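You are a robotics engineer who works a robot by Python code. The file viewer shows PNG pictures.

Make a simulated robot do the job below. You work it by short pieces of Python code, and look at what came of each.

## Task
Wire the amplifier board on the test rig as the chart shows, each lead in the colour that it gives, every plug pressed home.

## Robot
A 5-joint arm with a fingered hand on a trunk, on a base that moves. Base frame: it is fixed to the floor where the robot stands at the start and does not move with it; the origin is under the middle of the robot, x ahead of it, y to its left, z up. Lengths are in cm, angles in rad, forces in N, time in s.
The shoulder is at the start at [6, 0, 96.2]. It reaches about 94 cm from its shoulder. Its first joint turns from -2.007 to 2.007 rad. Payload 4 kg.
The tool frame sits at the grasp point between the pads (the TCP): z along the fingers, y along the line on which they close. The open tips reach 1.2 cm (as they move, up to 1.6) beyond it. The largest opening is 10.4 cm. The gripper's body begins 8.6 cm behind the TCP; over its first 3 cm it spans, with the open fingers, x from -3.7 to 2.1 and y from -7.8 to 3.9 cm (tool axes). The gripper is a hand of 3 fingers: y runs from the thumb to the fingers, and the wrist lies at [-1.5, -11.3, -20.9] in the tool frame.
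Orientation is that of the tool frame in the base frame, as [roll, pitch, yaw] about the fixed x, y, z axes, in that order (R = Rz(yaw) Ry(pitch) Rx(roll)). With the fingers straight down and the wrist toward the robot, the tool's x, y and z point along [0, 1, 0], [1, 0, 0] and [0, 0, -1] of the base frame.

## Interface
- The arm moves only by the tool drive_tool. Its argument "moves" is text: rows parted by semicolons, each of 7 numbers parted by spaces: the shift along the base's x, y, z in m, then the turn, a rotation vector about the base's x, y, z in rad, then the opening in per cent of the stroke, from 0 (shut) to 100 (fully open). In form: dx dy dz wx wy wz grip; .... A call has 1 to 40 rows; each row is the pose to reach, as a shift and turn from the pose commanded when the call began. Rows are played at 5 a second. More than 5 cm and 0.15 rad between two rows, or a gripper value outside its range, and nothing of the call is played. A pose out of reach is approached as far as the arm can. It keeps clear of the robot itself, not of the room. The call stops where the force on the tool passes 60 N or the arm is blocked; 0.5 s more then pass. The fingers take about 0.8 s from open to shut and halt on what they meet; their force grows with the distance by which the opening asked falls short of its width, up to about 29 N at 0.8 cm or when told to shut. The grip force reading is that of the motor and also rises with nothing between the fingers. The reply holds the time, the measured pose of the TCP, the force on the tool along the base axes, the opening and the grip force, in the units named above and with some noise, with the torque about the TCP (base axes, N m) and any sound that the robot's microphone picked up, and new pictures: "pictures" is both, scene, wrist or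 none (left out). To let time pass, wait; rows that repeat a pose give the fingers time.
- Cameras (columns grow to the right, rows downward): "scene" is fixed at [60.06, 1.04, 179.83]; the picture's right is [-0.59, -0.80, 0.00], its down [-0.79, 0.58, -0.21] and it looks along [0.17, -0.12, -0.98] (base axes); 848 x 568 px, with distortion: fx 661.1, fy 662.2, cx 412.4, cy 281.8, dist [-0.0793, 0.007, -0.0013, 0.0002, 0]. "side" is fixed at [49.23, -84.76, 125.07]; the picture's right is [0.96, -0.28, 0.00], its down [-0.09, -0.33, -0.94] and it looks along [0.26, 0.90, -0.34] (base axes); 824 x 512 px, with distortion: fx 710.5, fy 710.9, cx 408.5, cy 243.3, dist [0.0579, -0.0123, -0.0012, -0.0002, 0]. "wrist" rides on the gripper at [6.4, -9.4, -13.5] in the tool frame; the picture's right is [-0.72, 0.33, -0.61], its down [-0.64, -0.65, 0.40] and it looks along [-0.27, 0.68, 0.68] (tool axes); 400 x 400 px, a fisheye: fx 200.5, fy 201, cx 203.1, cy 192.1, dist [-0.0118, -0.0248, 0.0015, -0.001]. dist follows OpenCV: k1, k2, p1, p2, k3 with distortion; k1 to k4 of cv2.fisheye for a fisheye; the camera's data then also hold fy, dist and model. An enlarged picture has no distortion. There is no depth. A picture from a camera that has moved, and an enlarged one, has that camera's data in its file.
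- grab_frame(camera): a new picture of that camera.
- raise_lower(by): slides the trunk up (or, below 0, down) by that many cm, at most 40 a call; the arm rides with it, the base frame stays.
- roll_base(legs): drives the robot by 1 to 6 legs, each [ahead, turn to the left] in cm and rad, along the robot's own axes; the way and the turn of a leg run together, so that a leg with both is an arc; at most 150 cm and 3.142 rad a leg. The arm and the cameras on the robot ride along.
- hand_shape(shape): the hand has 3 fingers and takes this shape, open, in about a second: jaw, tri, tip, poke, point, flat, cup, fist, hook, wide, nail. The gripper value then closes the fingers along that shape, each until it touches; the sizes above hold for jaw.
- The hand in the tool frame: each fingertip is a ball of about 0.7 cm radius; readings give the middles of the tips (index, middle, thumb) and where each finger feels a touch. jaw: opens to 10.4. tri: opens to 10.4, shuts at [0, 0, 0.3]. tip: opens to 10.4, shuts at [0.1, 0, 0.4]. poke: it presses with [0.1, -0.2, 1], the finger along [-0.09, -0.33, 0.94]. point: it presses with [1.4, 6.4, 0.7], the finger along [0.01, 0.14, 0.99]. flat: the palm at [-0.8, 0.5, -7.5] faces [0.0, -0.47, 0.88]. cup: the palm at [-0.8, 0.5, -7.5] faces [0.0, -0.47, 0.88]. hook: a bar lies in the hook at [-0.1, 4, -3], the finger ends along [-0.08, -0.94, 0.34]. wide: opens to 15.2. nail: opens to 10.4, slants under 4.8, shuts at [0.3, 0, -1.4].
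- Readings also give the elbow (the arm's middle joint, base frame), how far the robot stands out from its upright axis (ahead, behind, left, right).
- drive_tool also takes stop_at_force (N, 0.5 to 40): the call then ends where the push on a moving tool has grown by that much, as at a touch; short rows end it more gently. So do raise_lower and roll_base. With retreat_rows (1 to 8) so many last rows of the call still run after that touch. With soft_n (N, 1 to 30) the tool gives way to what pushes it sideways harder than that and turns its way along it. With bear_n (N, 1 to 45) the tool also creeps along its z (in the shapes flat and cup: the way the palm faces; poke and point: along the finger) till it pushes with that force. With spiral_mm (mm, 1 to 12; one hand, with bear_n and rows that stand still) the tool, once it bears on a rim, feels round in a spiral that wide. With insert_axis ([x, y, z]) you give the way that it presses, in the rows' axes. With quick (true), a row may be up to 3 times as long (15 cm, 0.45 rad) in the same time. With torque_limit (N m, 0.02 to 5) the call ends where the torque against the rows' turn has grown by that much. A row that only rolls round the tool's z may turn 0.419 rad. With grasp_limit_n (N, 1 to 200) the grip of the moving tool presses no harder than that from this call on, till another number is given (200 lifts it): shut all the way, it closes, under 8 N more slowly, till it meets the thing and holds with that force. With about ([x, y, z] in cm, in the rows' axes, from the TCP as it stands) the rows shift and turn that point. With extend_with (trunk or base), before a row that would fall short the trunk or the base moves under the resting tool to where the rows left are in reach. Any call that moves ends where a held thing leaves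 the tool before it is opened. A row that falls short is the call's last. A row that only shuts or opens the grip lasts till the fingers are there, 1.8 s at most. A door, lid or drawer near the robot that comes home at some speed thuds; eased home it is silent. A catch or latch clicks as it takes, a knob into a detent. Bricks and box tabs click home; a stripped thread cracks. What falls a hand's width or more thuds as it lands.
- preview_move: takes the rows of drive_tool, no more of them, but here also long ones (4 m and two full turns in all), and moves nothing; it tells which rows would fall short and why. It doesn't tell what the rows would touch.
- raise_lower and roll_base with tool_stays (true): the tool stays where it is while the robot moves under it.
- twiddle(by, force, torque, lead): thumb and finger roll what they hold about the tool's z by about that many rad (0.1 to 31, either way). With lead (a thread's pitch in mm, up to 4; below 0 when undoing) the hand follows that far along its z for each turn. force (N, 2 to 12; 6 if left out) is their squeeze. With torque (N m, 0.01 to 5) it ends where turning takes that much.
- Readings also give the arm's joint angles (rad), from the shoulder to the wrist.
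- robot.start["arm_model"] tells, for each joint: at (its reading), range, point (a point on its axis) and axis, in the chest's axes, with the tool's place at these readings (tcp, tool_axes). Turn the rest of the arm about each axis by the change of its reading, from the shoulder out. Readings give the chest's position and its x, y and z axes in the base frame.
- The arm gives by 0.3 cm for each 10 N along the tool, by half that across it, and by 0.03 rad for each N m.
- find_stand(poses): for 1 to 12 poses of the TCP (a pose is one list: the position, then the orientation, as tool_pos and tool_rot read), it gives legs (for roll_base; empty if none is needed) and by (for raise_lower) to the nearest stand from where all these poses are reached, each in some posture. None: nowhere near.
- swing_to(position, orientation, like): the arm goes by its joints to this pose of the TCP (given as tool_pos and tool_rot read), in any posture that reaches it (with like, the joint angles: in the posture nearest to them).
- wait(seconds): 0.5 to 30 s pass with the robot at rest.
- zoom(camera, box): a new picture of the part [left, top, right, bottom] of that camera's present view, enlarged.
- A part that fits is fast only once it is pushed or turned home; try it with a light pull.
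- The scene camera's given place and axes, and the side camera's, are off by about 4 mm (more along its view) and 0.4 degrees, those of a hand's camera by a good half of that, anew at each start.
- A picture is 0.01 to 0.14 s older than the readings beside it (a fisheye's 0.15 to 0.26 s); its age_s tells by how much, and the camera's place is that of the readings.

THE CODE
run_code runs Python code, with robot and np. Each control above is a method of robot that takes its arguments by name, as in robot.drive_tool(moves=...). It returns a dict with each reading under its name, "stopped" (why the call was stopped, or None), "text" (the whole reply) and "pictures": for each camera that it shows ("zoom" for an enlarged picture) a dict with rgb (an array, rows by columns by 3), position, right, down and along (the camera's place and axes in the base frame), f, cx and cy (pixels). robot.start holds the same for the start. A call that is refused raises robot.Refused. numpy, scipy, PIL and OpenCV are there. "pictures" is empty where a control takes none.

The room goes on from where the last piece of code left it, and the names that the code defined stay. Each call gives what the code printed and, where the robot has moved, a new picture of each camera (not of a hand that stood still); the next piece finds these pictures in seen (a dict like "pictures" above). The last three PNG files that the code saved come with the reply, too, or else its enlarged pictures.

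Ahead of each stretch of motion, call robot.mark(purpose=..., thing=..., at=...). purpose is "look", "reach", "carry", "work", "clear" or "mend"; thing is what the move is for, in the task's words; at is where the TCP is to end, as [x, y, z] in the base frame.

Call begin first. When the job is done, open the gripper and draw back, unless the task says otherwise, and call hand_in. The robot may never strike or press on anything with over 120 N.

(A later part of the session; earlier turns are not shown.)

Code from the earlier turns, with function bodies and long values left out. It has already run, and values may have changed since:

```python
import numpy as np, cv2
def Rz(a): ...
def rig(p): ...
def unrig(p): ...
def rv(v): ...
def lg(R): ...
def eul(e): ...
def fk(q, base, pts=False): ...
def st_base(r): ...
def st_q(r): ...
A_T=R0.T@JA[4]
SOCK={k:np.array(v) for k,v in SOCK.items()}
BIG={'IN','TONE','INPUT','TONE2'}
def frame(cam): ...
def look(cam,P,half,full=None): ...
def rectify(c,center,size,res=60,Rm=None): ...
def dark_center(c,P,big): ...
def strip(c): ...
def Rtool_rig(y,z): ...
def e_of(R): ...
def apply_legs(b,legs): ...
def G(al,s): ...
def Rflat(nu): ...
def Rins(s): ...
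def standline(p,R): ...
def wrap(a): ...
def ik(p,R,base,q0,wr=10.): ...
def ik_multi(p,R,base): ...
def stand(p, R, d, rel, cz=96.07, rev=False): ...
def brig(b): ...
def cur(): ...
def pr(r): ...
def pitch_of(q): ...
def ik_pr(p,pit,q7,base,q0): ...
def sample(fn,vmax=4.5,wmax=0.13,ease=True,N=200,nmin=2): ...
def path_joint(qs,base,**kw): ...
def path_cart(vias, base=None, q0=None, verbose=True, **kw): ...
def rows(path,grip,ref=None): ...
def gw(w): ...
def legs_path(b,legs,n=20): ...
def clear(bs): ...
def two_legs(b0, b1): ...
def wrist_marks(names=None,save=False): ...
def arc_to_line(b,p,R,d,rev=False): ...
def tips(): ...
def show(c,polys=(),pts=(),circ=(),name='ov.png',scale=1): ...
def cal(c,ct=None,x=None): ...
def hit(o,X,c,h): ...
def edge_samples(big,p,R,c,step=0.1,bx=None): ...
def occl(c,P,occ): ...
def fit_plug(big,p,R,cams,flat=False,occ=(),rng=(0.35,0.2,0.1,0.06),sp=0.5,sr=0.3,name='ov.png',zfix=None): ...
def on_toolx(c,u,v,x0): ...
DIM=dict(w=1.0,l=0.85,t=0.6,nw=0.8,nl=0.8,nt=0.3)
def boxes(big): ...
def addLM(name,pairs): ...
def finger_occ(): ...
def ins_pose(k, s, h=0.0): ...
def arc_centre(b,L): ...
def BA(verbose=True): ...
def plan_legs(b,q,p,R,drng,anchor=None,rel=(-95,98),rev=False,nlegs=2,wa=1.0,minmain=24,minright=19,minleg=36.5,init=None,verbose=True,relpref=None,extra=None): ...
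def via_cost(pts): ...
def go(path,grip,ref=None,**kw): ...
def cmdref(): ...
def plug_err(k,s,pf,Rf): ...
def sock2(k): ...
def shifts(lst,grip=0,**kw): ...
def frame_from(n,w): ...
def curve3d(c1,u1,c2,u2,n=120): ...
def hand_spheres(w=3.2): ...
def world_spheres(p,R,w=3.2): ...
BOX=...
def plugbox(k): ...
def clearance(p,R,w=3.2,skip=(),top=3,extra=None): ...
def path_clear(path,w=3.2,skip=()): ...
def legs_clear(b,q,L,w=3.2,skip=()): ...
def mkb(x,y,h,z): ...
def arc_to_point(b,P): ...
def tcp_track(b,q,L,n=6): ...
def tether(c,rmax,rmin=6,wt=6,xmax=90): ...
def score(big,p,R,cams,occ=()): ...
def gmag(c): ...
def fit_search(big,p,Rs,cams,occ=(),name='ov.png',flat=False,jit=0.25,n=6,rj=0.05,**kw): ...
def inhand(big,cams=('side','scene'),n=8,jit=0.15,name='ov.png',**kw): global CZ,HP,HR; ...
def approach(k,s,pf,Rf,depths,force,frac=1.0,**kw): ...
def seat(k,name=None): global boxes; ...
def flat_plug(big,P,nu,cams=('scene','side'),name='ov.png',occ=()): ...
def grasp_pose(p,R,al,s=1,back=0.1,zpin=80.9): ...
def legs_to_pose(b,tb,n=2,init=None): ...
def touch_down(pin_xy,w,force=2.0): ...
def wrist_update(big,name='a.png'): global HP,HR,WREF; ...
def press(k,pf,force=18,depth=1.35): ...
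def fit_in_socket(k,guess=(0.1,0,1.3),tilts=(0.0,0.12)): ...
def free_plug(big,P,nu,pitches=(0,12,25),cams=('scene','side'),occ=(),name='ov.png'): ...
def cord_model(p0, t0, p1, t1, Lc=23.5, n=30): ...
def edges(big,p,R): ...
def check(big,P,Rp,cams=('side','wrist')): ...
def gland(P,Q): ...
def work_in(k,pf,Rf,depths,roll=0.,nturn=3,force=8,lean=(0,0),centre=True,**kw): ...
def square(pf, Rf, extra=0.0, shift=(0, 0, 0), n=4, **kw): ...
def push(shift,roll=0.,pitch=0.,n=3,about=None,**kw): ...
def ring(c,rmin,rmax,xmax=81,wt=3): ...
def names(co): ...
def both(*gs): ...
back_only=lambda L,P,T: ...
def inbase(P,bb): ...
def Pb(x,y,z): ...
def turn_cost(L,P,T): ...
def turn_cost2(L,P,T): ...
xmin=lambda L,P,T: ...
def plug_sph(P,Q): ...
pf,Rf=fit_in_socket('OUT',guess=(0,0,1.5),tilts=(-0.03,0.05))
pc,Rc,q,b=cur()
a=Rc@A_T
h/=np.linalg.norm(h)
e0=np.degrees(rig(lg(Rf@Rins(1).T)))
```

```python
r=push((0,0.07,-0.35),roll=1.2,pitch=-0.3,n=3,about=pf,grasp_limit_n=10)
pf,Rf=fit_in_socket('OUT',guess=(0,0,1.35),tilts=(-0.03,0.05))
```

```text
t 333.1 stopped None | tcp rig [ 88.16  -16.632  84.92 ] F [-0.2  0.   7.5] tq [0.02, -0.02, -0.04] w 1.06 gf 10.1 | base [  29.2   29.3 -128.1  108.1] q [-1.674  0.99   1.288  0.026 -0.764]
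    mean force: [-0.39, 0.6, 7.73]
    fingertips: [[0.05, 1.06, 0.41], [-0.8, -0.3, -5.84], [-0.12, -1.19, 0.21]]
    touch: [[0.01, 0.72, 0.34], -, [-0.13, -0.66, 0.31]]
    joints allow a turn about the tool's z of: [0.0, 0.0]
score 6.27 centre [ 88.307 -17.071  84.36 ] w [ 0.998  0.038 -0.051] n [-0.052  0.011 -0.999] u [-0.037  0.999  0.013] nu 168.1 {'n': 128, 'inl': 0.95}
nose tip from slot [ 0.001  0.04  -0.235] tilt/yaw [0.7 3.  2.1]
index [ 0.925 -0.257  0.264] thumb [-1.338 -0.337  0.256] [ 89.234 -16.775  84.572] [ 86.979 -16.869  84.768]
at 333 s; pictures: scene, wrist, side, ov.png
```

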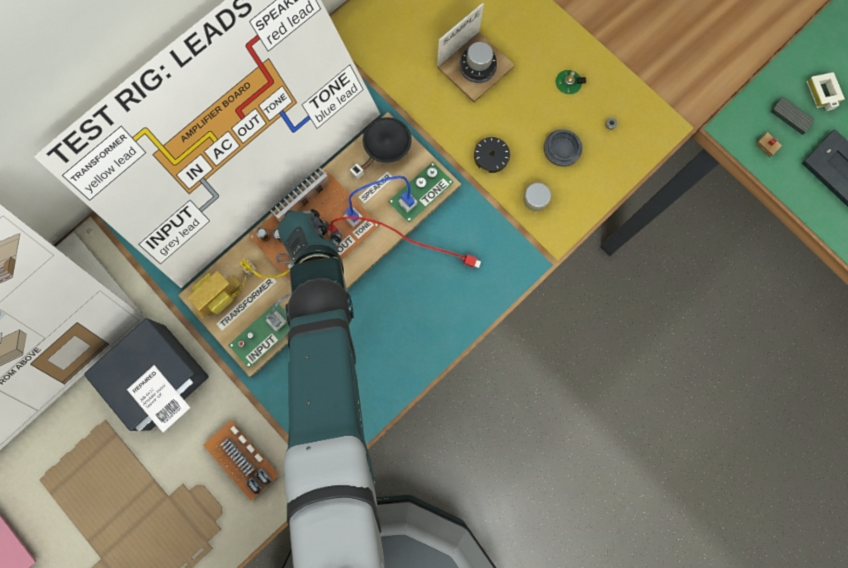

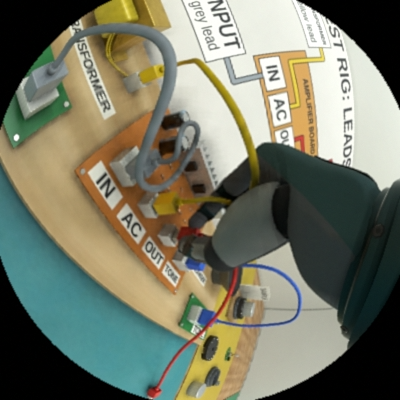

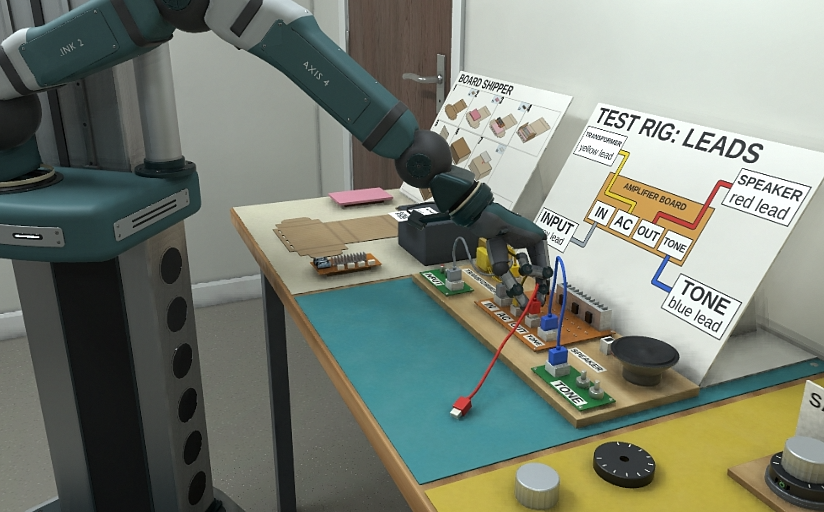

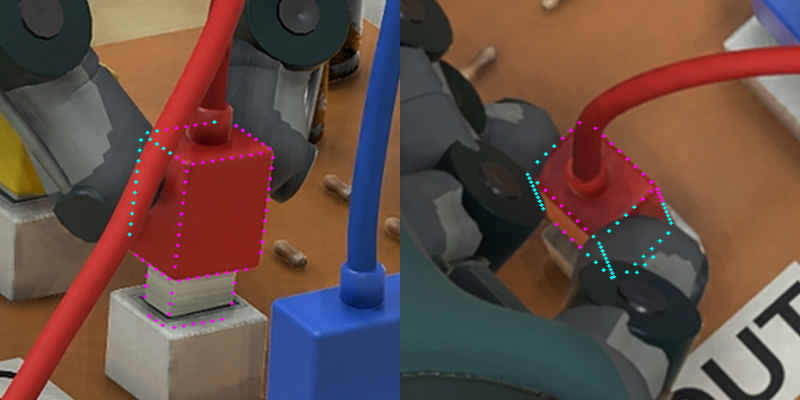

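```python
r=push((-0.04,0.03,-0.22),roll=2.0,pitch=-1.5,n=3,about=pf,grasp_limit_n=12)
pf,Rf=fit_in_socket('OUT',guess=(0,0,1.3),tilts=(-0.03,0.05))
```

```text
t 334.2 stopped None | tcp rig [ 88.053 -16.437  84.9  ] F [-0.1 -0.2  7.9] tq [-0.01, -0.02, 0.04] w 1.09 gf 11.7 | base [  29.2   29.3 -128.1  108.1] q [-1.672  0.983  1.319 -0.031 -0.726]
    mean force: [-0.35, 1.17, 7.78]
    fingertips: [[0.05, 1.06, 0.41], [-0.8, -0.3, -5.84], [-0.12, -1.19, 0.21]]
    touch: [[0.06, 0.75, 0.39], -, [-0.01, -0.72, 0.12]]
    joints allow a turn about the tool's z of: [0.0, 0.0]
score 7.37 centre [ 88.208 -17.045  84.277] w [ 1.    -0.002 -0.026] n [-0.026 -0.084 -0.996] u [ 0.     0.996 -0.084] nu -107.2 {'n': 146, 'inl': 0.97}
nose tip from slot [-0.055 -0.09  -0.315] tilt/yaw [-4.8  1.5 -0.1]
index [ 0.918 -0.378  0.408] thumb [-1.347 -0.42   0.367] [ 89.135 -16.608  84.595] [ 86.873 -16.64   84.699]
at 334 s; pictures: scene, wrist, side, ov.png
```

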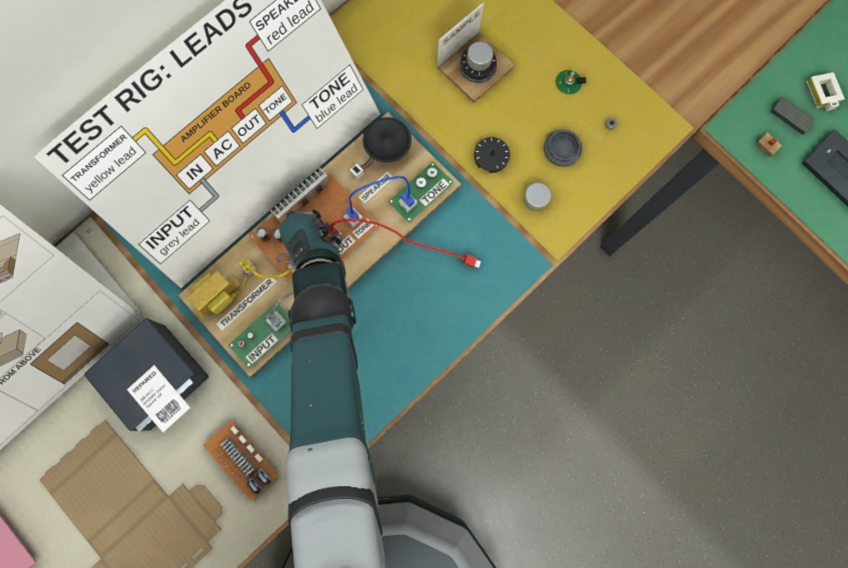

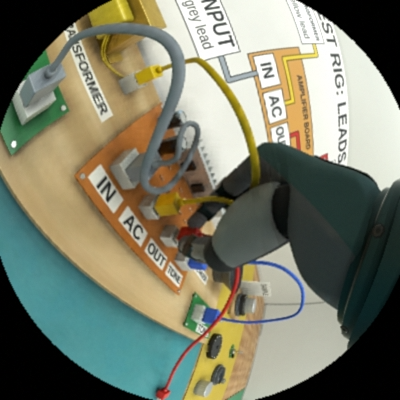

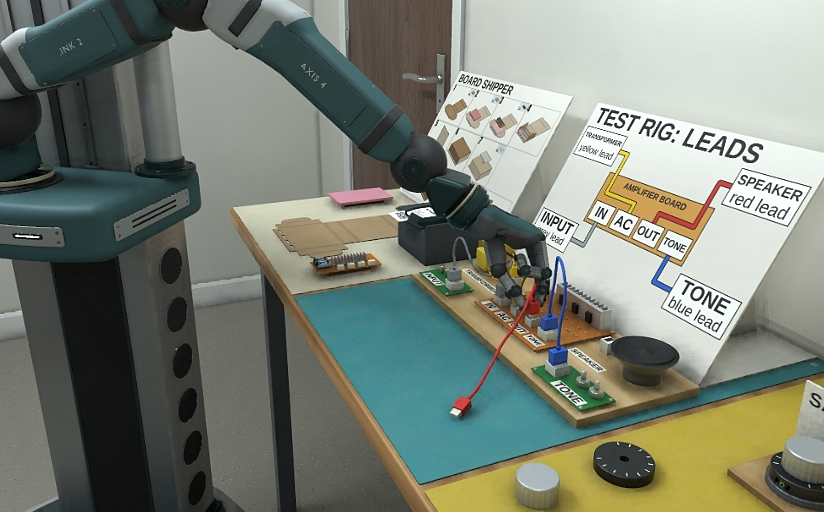

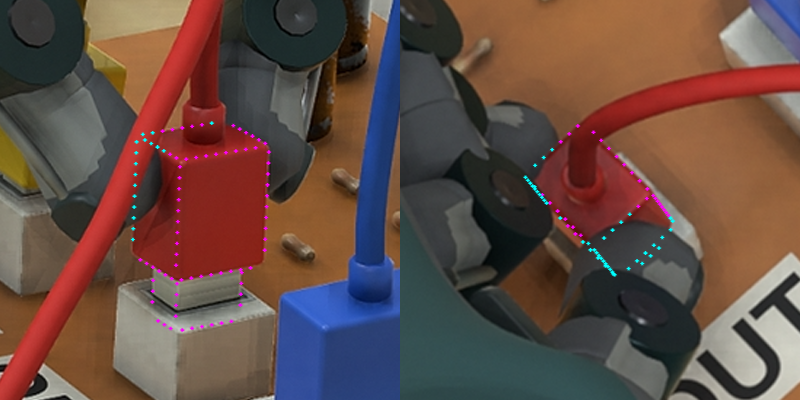

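```python
r=push((0,-0.1,-0.8),roll=0.5,n=5,about=pf,grasp_limit_n=16)
print(r['text'])
pf,Rf=fit_in_socket('OUT',guess=(0,0,0.9),tilts=(-0.03,0.05))
```

```text
t 335.7 stopped None | tcp rig [ 88.116 -16.576  84.38 ] F [-0.3  2.3 12.6] tq [0.03, -0.04, 0.04] w 1.01 gf 15.9 | base [  29.2   29.3 -128.1  108.1] q [-1.67   0.997  1.314 -0.04  -0.719]
    mean force: [-1.31, 1.79, 11.6]
    fingertips: [[0.05, 1.06, 0.41], [-0.8, -0.3, -5.84], [-0.12, -1.19, 0.21]]
    touch: [[-0.11, 0.76, 0.39], -, [-0.09, -0.7, 0.18]]
    joints allow a turn about the tool's z of: [0.0, 0.0]
    heard: snap
t: 335.7
tool_pos: [89.48, -5.71, 84.38]
tool_rot: [3.059, 0.529, 1.64]
force: [-0.6, 2.2, 12.6]
mean force: [-1.31, 1.79, 11.6]
torque: [0.03, -0.04, 0.04]
width: 1.01
gripper_force: 15.9
shape: tip
fingertips: [[0.05, 1.06, 0.41], [-0.8, -0.3, -5.84], [-0.12, -1.19, 0.21]]
touch: [[-0.11, 0.76, 0.39], -, [-0.09, -0.7, 0.18]]
joint angles: [-1.67, 0.997, 0.0, 1.314, 0.0, -0.04, -0.719]
elbow: [50.06, 14.63, 123.52]
joints allow a turn about the tool's z of: [0.0, 0.0]
trunk travel left (down, up): [-59.4, 39.6]
robot x, y, heading: [25.71, 32.59, -2.116]
stands out: [28.6, 28.6, 77.3, 32.6]
chest position: [25.38, 32.65, 108.1]
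chest axes: [[-0.5168, -0.8561, 0.0002], [0.8561, -0.5168, 0.001], [-0.0008, 0.0007, 1.0]]
heard: snap
score 6.01 centre [ 88.236 -17.079  83.771] w [ 0.999  0.037 -0.013] n [-0.013  0.008 -1.   ] u [-0.037  0.999  0.009] nu 147.0 {'n': 115, 'inl': 0.98}
nose tip from slot [-0.006  0.028 -0.827] tilt/yaw [0.5 0.7 2.1]
index [ 0.971 -0.316  0.293] thumb [-1.292 -0.385  0.359] [ 89.199 -16.752  84.078] [ 86.936 -16.772  84.175]
at 336 s; pictures: scene, wrist, side, ov.png
```

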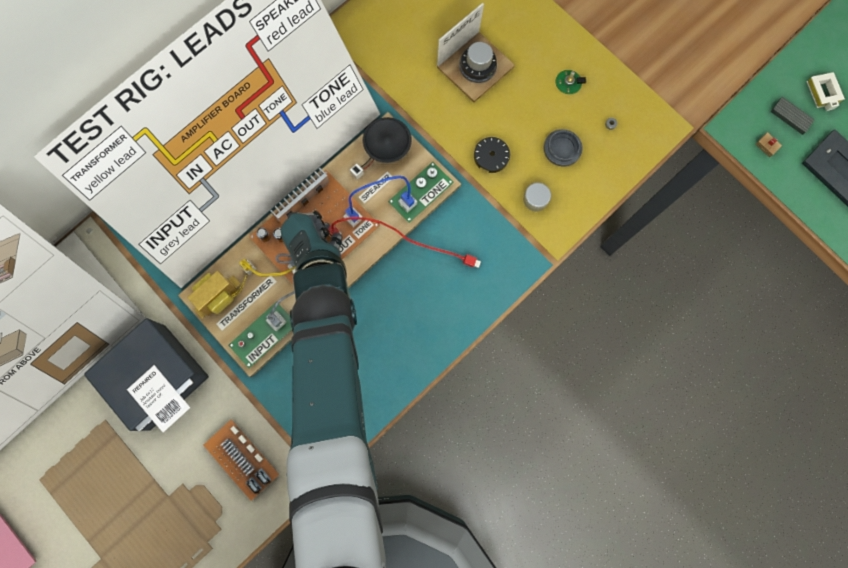

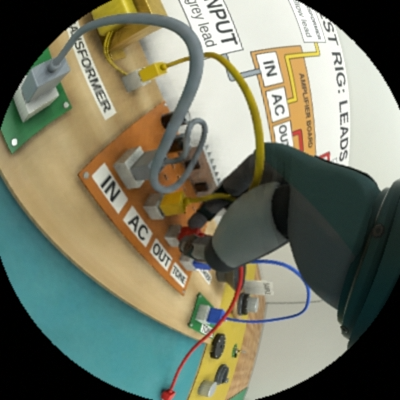

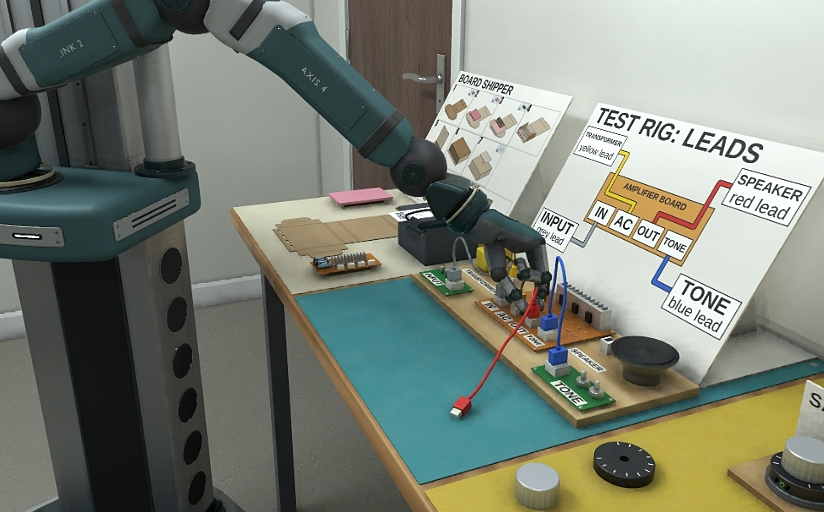

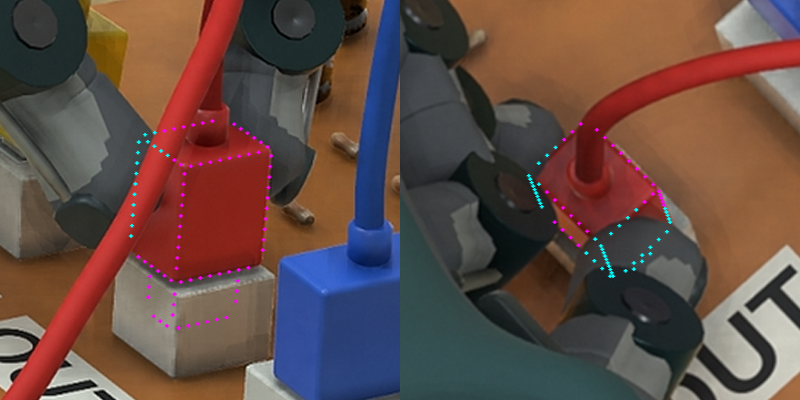

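```python
robot.mark(purpose="work",thing="light pull on the red plug in OUT",at=[float(v) for v in (cur()[0]+[0,0,0.4])])
r=push((0,0,0.85),n=3,grasp_limit_n=11)
pf,Rf=fit_in_socket('OUT',guess=(0,0,0.87),tilts=(-0.03,0.03))
```

```text
t 336.8 stopped None | tcp rig [ 88.018 -16.554  84.61 ] F [0.2 0.8 2.3] tq [0.01, -0.04, 0.04] w 0.82 gf 11.4 | base [  29.3   29.2 -128.1  108.1] q [-1.67   0.991  1.314 -0.026 -0.719]
    mean force: [0.59, 0.72, 2.57]
    fingertips: [[0.05, 1.06, 0.41], [-0.8, -0.3, -5.84], [-0.1, -1.34, 0.29]]
    touch: [[-0.06, 0.68, 0.37], -, [-0.01, -0.66, 0.22]]
    joints allow a turn about the tool's z of: [0.0, 0.0]
score 5.76 centre [ 88.209 -17.104  83.767] w [ 0.999  0.038 -0.001] n [-0.002  0.027 -1.   ] u [-0.038  0.999  0.027] nu 93.4 {'n': 121, 'inl': 0.93}
nose tip from slot [-0.014  0.033 -0.83 ] tilt/yaw [1.5 0.1 2.2]
index [ 0.904 -0.526  0.356] thumb [-1.503 -0.541  0.406] [ 89.1   -16.728  84.302] [ 86.692 -16.771  84.32 ]
at 337 s; pictures: scene, wrist, side, ov.png
```

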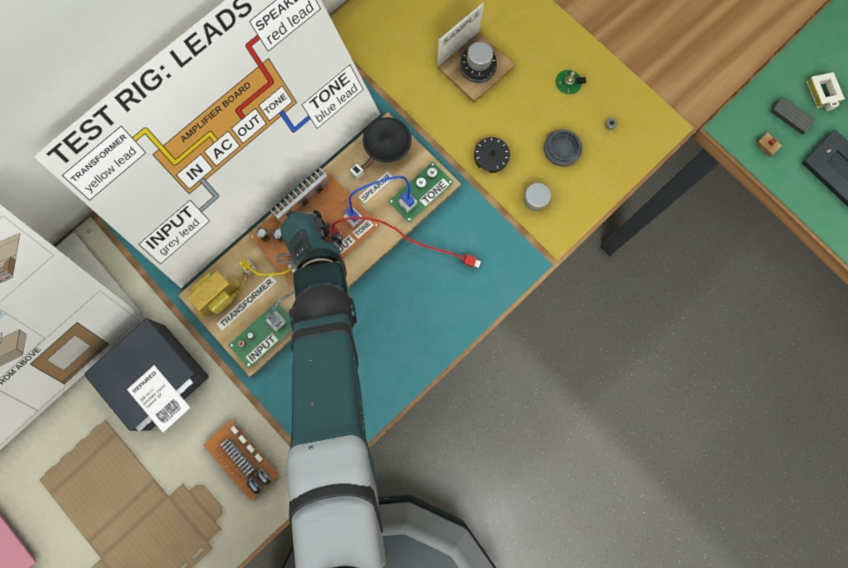

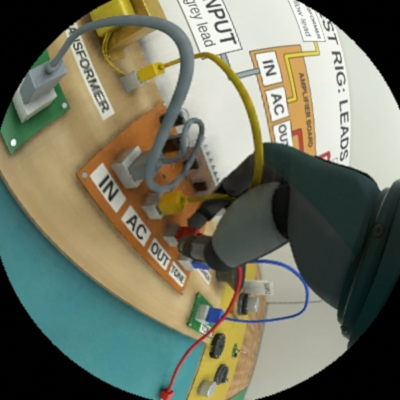

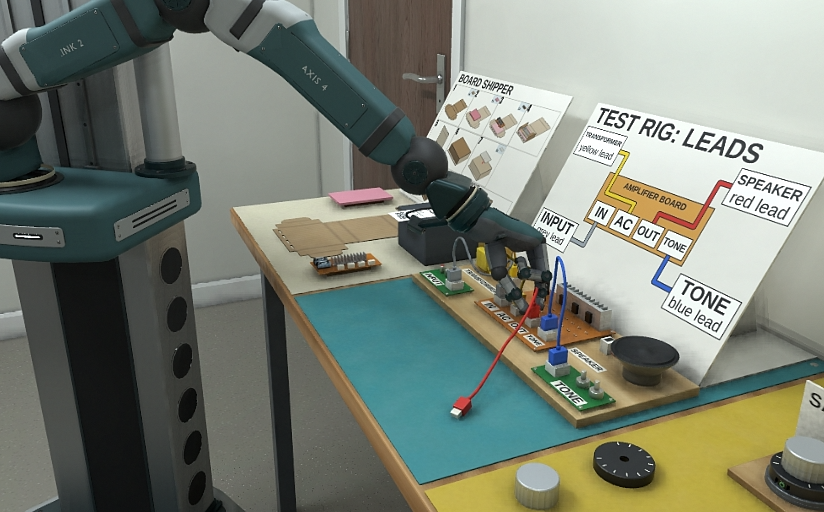

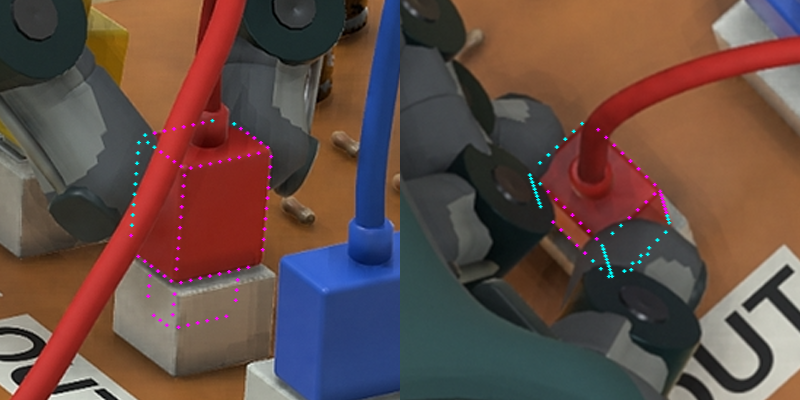

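```python
r=push((0,0,0.5),n=2,grasp_limit_n=11)
pf,Rf=fit_in_socket('OUT',guess=(0,0,0.87),tilts=(-0.03,0.03))
```

```text
t 337.7 stopped None | tcp rig [ 87.965 -16.658  84.87 ] F [ 1.5 -0.9 -7.4] tq [0.05, -0.04, 0.03] w 0.72 gf 11.0 | base [  29.4   29.2 -128.1  108.1] q [-1.669  0.984  1.316 -0.021 -0.721]
    mean force: [2.19, 0.6, -5.19]
    fingertips: [[0.05, 1.06, 0.41], [-0.8, -0.3, -5.84], [-0.05, -1.17, 0.36]]
    touch: [[0.07, 0.7, 0.44], -, [0.03, -0.75, 0.28]]
    joints allow a turn about the tool's z of: [0.0, 0.0]
score 5.4 centre [ 88.176 -17.189  83.798] w [0.999 0.008 0.033] n [ 0.032  0.094 -0.995] u [-0.011  0.996  0.094] nu 71.1 {'n': 102, 'inl': 0.98}
nose tip from slot [ 0.009  0.06  -0.791] tilt/yaw [ 5.4 -1.9  0.5]
index [ 0.897 -0.694  0.416] thumb [-1.336 -0.723  0.401] [ 89.045 -16.833  84.557] [ 86.813 -16.868  84.511]
at 338 s; pictures: scene, wrist, side, ov.png
```

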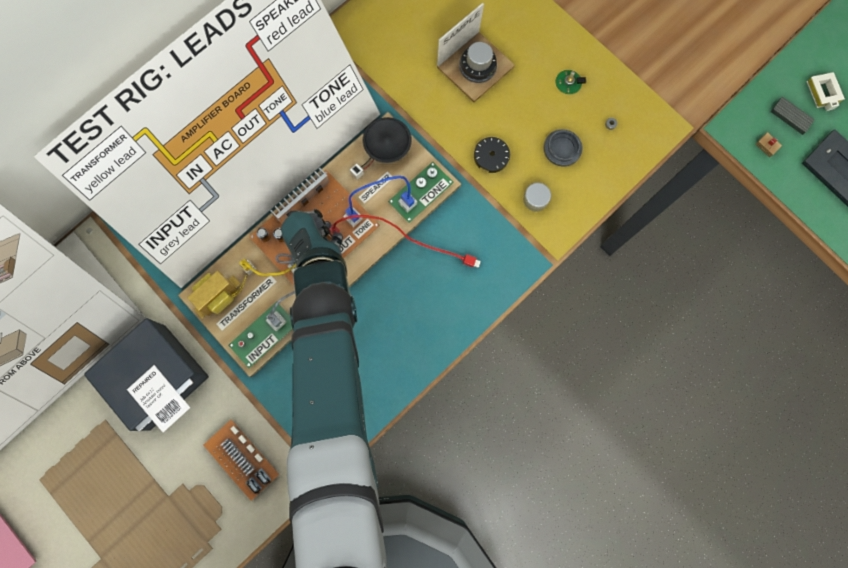

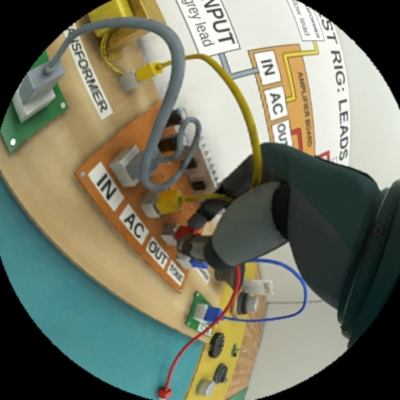

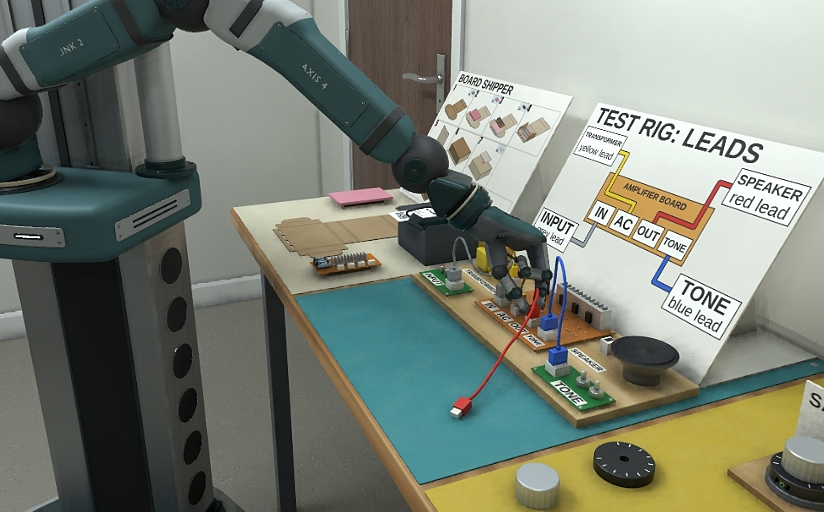

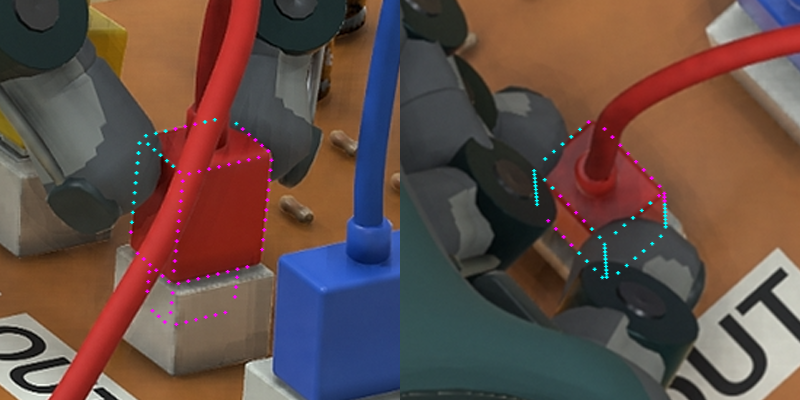

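```python
print(BIG,BOX.keys())
z1=look('wrist',SOCK['AC']+[0,0,2],60);z2=look('side',SOCK['AC']+[0,0,5],70);z3=look('scene',SOCK['AC']+[0,0,5],70)
from PIL import Image
ims=[Image.fromarray(z['rgb']).resize((600,600)) for z in (z1,z2,z3)]
W=Image.new('RGB',(1800,600));[W.paste(im,(600*i,0)) for i,im in enumerate(ims)];W.save('v.png')
```

```text
{'IN', 'TONE', 'TONE2', 'INPUT'} dict_keys(['table', 'wood', 'pcb', 'pcbI', 'pcbT', 'cap1', 'cap2', 'sink', 'trafo', 'coil', 'spk', 'pots', 'rca', 'blackbox', 'pcb2', 'sIN', 'sAC', 'sOUT', 'sTONE', 'sINPUT', 'sTRANS', 'sTONE2', 'sSPK', 'pIN', 'pINPUT', 'pAC', 'pTRANS', 'pTONE', 'pTONE2'])
at 338 s; pictures: v.png
```

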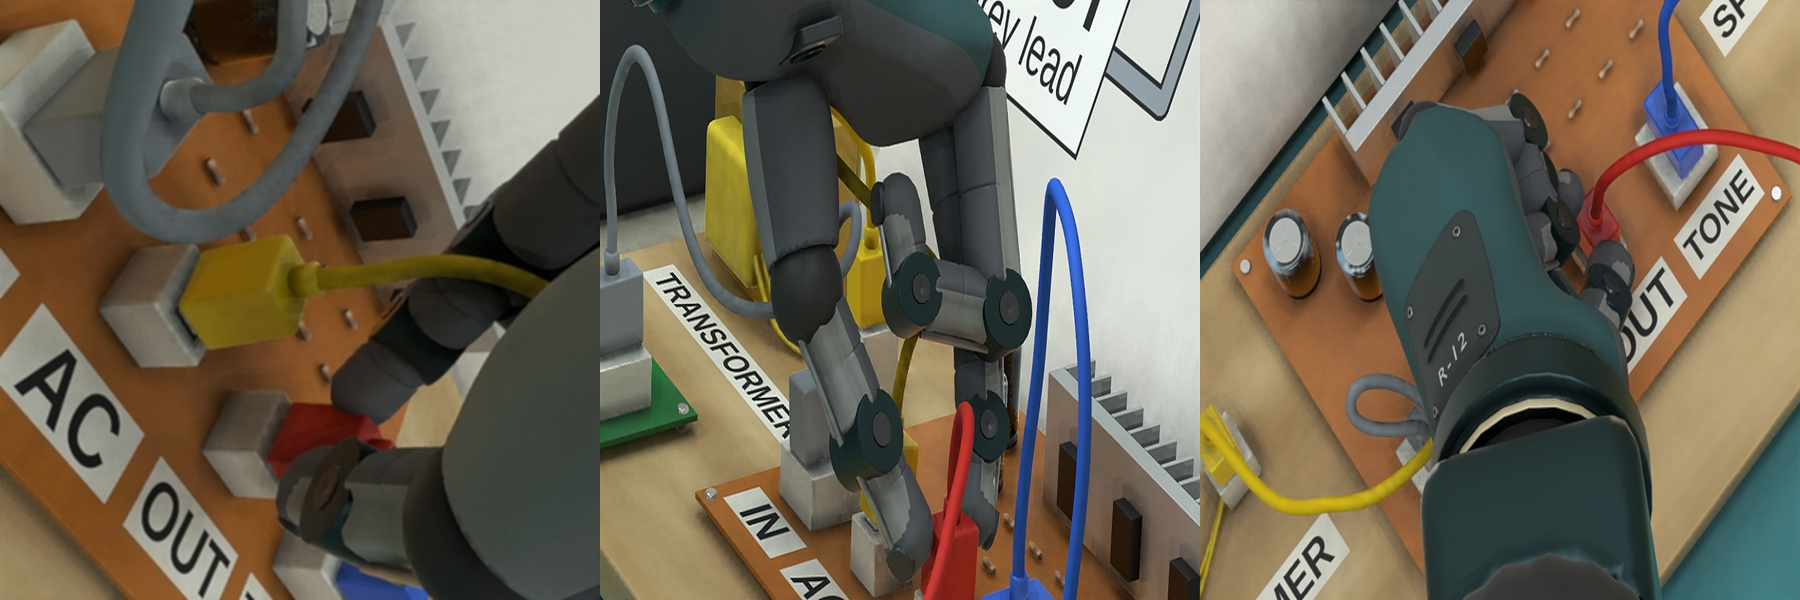

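```python
plugbox('OUT')
pc,Rc,q,b=cur()
for dy in (0,1,2,3,3.85):
    print(dy,clearance(pc+unrig([0.15,dy,-0.35]),Rc,2.4,skip=('yellow',),top=5))
print(clearance(pc+unrig([0.15,3.85,-0.9]),Rc,1.2,skip=('yellow','pAC'),top=5))
P=SOCK['AC']+[0,0,DIM['l']]
cs=[cal(look('wrist',P,30))]
pA,RA=fit_search(False,P+[0,0,0.05],[Rins(1),rv(unrig([0,0.08,0]))@Rins(1)],cs,n=4,jit=0.08,name='ov.png');plug_err('AC',1,pA,RA)
```

```text
0 [(0.4, 'pOUT', 0), (0.9, 'sOUT', 20), (1.6, 'pcb', 20), (2.1, 'wood', 20), (2.2, 'pAC', 22)]
1 [(0.6, 'pOUT', 0), (1.0, 'sOUT', 20), (1.4, 'pAC', 21), (1.6, 'pcb', 20), (1.6, 'sAC', 20)]
2 [(0.8, 'pAC', 20), (1.0, 'sAC', 20), (1.3, 'pOUT', 0), (1.5, 'sOUT', 20), (1.6, 'pcb', 20)]
3 [(0.4, 'pAC', 0), (0.9, 'sAC', 20), (1.3, 'cord grey', 25), (1.6, 'pcb', 20), (1.9, 'cap2', 4)]
3.85 [(0.4, 'pAC', 0), (0.7, 'cord grey', 25), (0.9, 'sAC', 20), (1.6, 'cap2', 3), (1.6, 'pcb', 20)]
[(0.1, 'sAC', 20), (0.3, 'cord grey', 25), (1.1, 'pcb', 20), (1.5, 'pIN', 23), (1.6, 'cap2', 4)]
score 2.67 centre [ 88.31  -13.168  83.992] w [ 0.995  0.03  -0.095] n [-0.092 -0.069 -0.993] u [-0.036  0.997 -0.066] nu -143.4 {'n': 98, 'inl': 0.97}
nose tip from slot [-0.042 -0.003 -0.596] tilt/yaw [-3.9  5.4  1.9]
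at 338 s; pictures: ov.png
```

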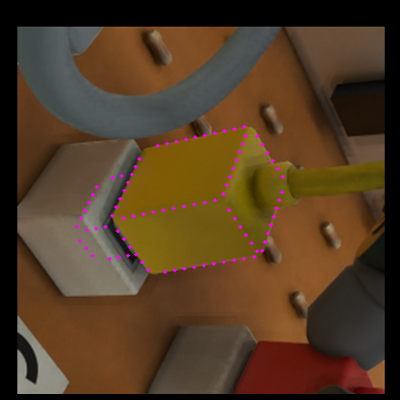

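```python
pc,Rc,q,b=cur()
robot.mark(purpose="clear",thing="red plug in OUT",at=[float(v) for v in pc+unrig([0.05,0.05,-0.3])])
r=shifts([[0.05,0.05,-0.45],[0.05,0.05,-0.45],[0.05,0.05,-0.45]],grip=[0,gw(2.4),gw(2.4)])
pc,Rc,q,b=cur();T=tips();mid=(T[0]+T[2])/2;print('mid',rig(mid),rig(T[0]),rig(T[2]))
tgt=np.array([88.22,-13.28+0.28,84.32]);d=tgt-rig(mid);print(d)
robot.mark(purpose="reach",thing="yellow plug in AC",at=[float(v) for v in pc+unrig(d)])
r=shifts([d*f for f in (0.15,0.45,0.75,0.95,1.0)],grip=gw(2.4),stop_at_force=8)
check(False,pA,RA,cams=('side','wrist'))
```

```text
t 339.2 stopped None | tcp rig [ 88.162 -16.612  84.61 ] F [-0.5  0.1 -0.5] tq [0.02, -0.01, 0.0] w 2.58 gf 0.0 | base [  29.3   29.2 -128.1  108.1] q [-1.67   0.993  1.307 -0.021 -0.719]
    mean force: [-0.09, -0.3, 0.41]
    fingertips: [[-0.08, 1.96, 0.41], [-0.89, -0.4, -4.79], [-0.04, -2.02, 0.34]]
    joints allow a turn about the tool's z of: [0.0, 0.0]
mid [ 88.149 -16.851  84.314] [ 90.136 -16.904  84.42 ] [ 86.162 -16.798  84.207]
[0.071 3.851 0.006]
t 341.5 stopped None | tcp rig [ 88.075 -12.974  84.57 ] F [-0.5 -1.4 -1. ] tq [0.03, 0.0, -0.02] w 2.57 gf 0.1 | base [  29.3   29.2 -128.1  108.1] q [-1.71   0.941  1.419 -0.082 -0.691]
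    fingertips: [[-0.08, 1.96, 0.41], [-0.89, -0.31, -4.78], [-0.04, -2.02, 0.34]]
    joints allow a turn about the tool's z of: [0.0, 0.0]
index [ 1.697 -0.568 -0.147] thumb [-2.228  0.065  0.047] z 84.4 84.14
at 342 s; pictures: scene, wrist, side, chk.png
```

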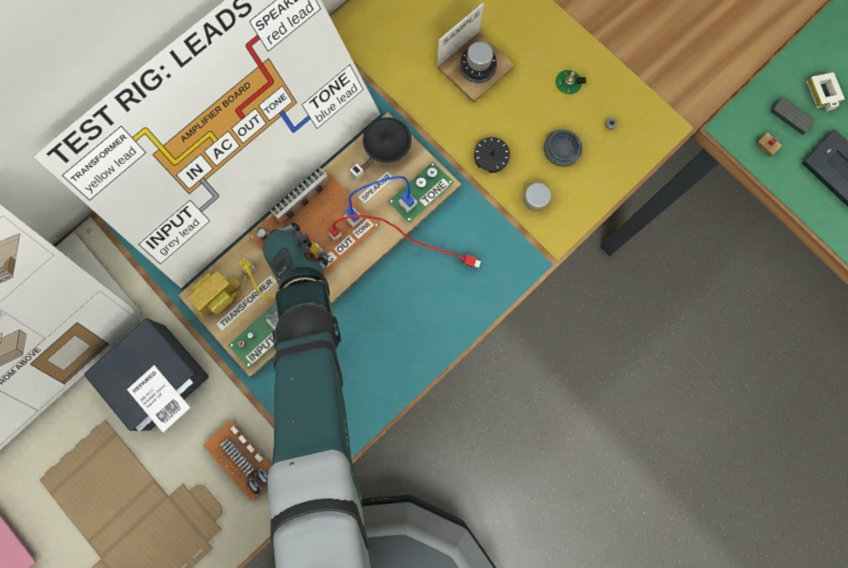

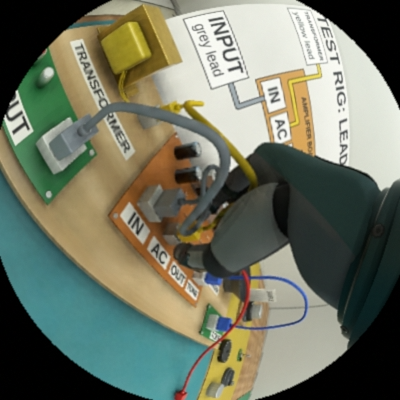

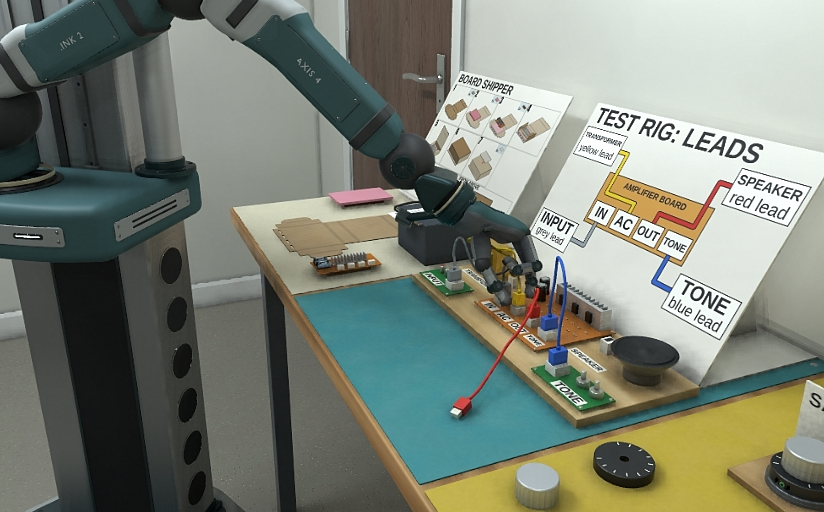

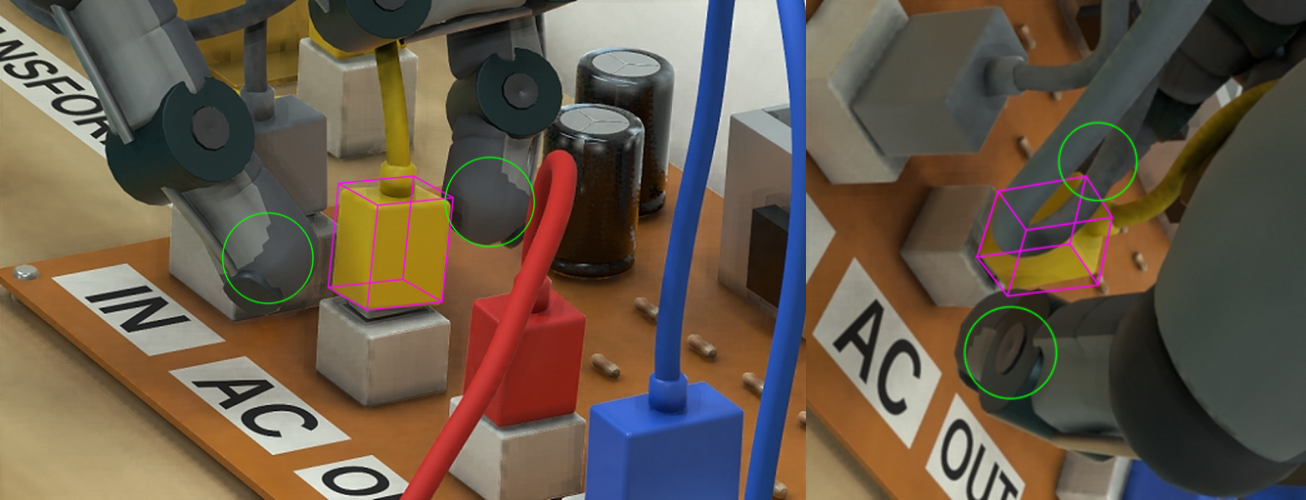

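```python
pf,Rf=fit_in_socket('AC',guess=(0.1,0,1.0),tilts=(0.0,0.09))
pc,Rc,q,b=cur()
robot.mark(purpose="work",thing="press the yellow plug home in AC",at=[float(v) for v in pc+[0,0,-0.3]])
r=shifts([[0.05,0.1,0]]*4,grip=0,grasp_limit_n=11)
pf,Rf=fit_in_socket('AC',guess=(0.1,0,1.0),tilts=(0.0,0.09))
```

```text
score 6.44 centre [ 88.324 -13.172  83.93 ] w [ 0.994  0.006 -0.111] n [-0.11  -0.102 -0.989] u [-0.017  0.995 -0.101] nu -137.1 {'n': 212, 'inl': 0.92}
nose tip from slot [-0.056 -0.062 -0.65 ] tilt/yaw [-5.8  6.4  0.7]
index [ 1.669 -0.654 -0.13 ] thumb [-2.248  0.046 -0.003] [ 90.057 -13.224  84.405] [ 86.085 -13.193  84.135]
t 342.8 stopped None | tcp rig [ 88.162 -12.844  84.43 ] F [ 0.8 -0.7  0.3] tq [0.06, -0.04, 0.03] w 1.28 gf 11.2 | base [  29.3   29.2 -128.1  108.1] q [-1.712  0.941  1.419 -0.084 -0.689]
    mean force: [0.33, -1.4, 0.11]
    fingertips: [[0.13, 1.19, 0.41], [-0.94, -0.49, -4.86], [0.02, -1.2, 0.2]]
    touch: [[-0.02, 0.67, 0.31], -, [-0.08, -0.69, 0.32]]
    joints allow a turn about the tool's z of: [0.0, 0.0]
score 6.19 centre [ 88.048 -13.424  84.087] w [ 1.     0.009 -0.022] n [-0.022 -0.085 -0.996] u [-0.011  0.996 -0.085] nu -104.3 {'n': 163, 'inl': 0.91}
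nose tip from slot [-0.187 -0.286 -0.506] tilt/yaw [-4.9  1.3  0.6]
index [ 1.338 -0.089  0.492] thumb [-1.064 -0.082  0.491] [ 89.382 -12.914  84.104] [ 86.981 -12.937  84.151]
at 343 s; pictures: scene, wrist, side, ov.png
```

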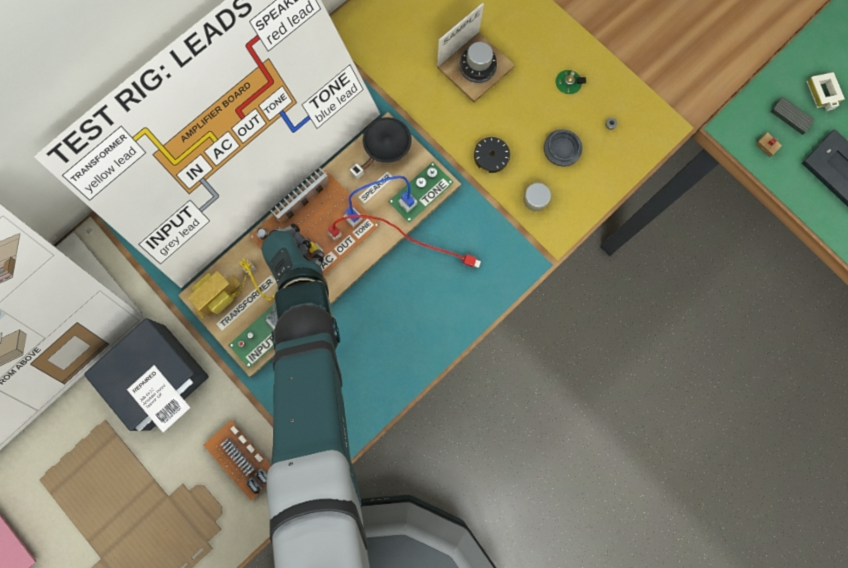

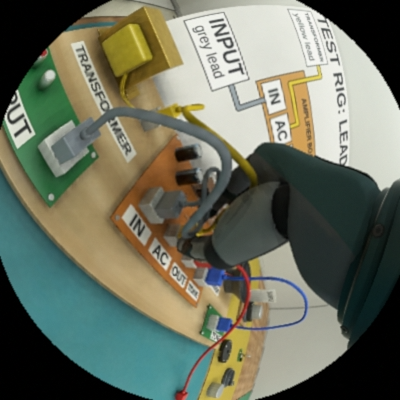

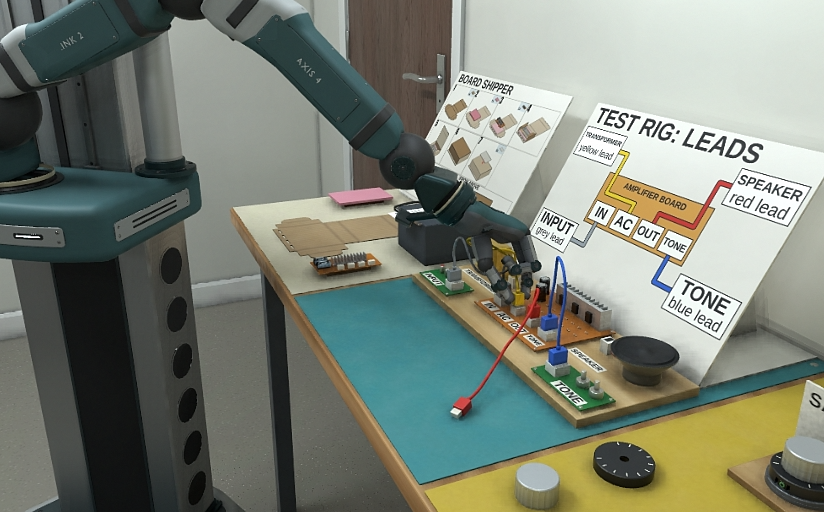

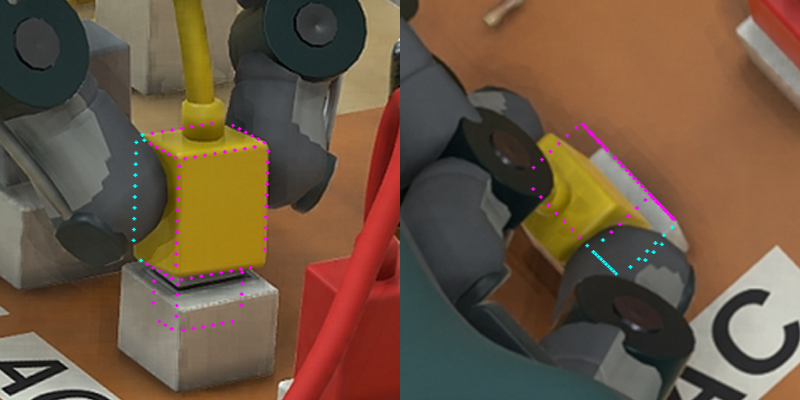

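```python
cs=[cal(look(c,SOCK['AC']+[0,0,1.3],h)) for c,h in (('side',58),('scene',60))]
pf,Rf=fit_search(False,SOCK['AC']+unrig([0.05,0.18,0.97]),[rv(unrig([-0.13,0.02,0]))@Rins(1)],cs,occ=finger_occ(),n=5,jit=0.04,rj=0.02,rng=(0.12,0.08,0.06));plug_err('AC',1,pf,Rf)
T=tips();print('index',Rf.T@(T[0]-pf),'thumb',Rf.T@(T[2]-pf))
```

```text
score 6.71 centre [ 88.266 -13.103  83.921] w [ 0.999 -0.017 -0.044] n [-0.047 -0.164 -0.985] u [ 0.009  0.986 -0.164] nu -105.9 {'n': 139, 'inl': 0.92}
nose tip from slot [-0.011 -0.095 -0.654] tilt/yaw [-9.4  2.6 -0.8]
index [ 1.104 -0.263  0.167] thumb [-1.296 -0.193  0.115]
at 343 s; pictures: ov.png
```

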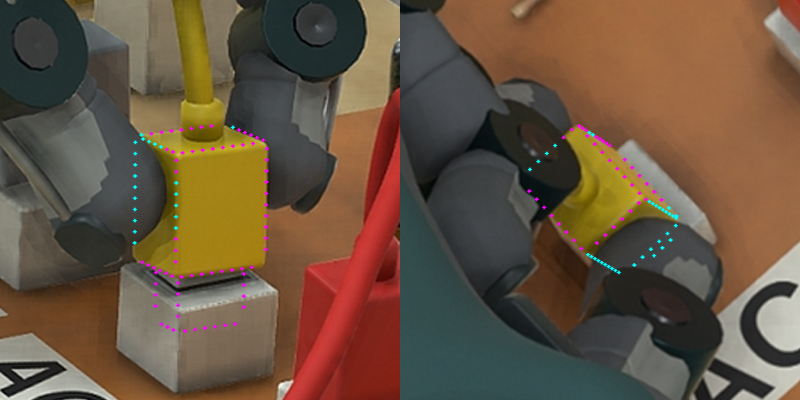

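```python
r=shifts([[-0.01,-0.12,-0.1],[-0.02,-0.22,-0.3],[-0.03,-0.25,-0.5],[-0.03,-0.25,-0.7],[-0.03,-0.25,-0.85],[-0.03,-0.25,-0.85],[-0.03,-0.25,-0.85]],grip=0,grasp_limit_n=15)
print([l for l in r['text'].split('\n') if 'heard' in l])
pf,Rf=fit_in_socket('AC',guess=(0.0,0,0.87),tilts=(-0.02,0.03))
```

```text
t 344.4 stopped None | tcp rig [ 88.141 -13.012  84.3  ] F [-0.5  4.4  9.9] tq [0.04, -0.02, -0.02] w 1.0 gf 14.8 | base [  29.2   29.4 -128.1  108.2] q [-1.71   0.951  1.41  -0.089 -0.691]
    mean force: [-0.69, 3.24, 9.9]
    fingertips: [[0.08, 1.11, 0.47], [-0.93, -0.34, -5.79], [0.02, -1.2, 0.2]]
    touch: [[0.05, 0.69, 0.25], -, [0.03, -0.68, 0.36]]
    joints allow a turn about the tool's z of: [0.0, 0.0]
[]
score 6.49 centre [ 88.259 -13.203  83.826] w [ 1.     0.017 -0.013] n [-0.013 -0.031 -0.999] u [-0.017  0.999 -0.031] nu -112.1 {'n': 115, 'inl': 0.98}
nose tip from slot [ 0.038  0.024 -0.773] tilt/yaw [-1.8  0.7  1. ]
index [ 1.025 -0.132  0.021] thumb [-1.299 -0.179  0.113] [ 89.286 -13.161  83.943] [ 86.961 -13.106  84.019]
at 344 s; pictures: scene, wrist, side, ov.png
```

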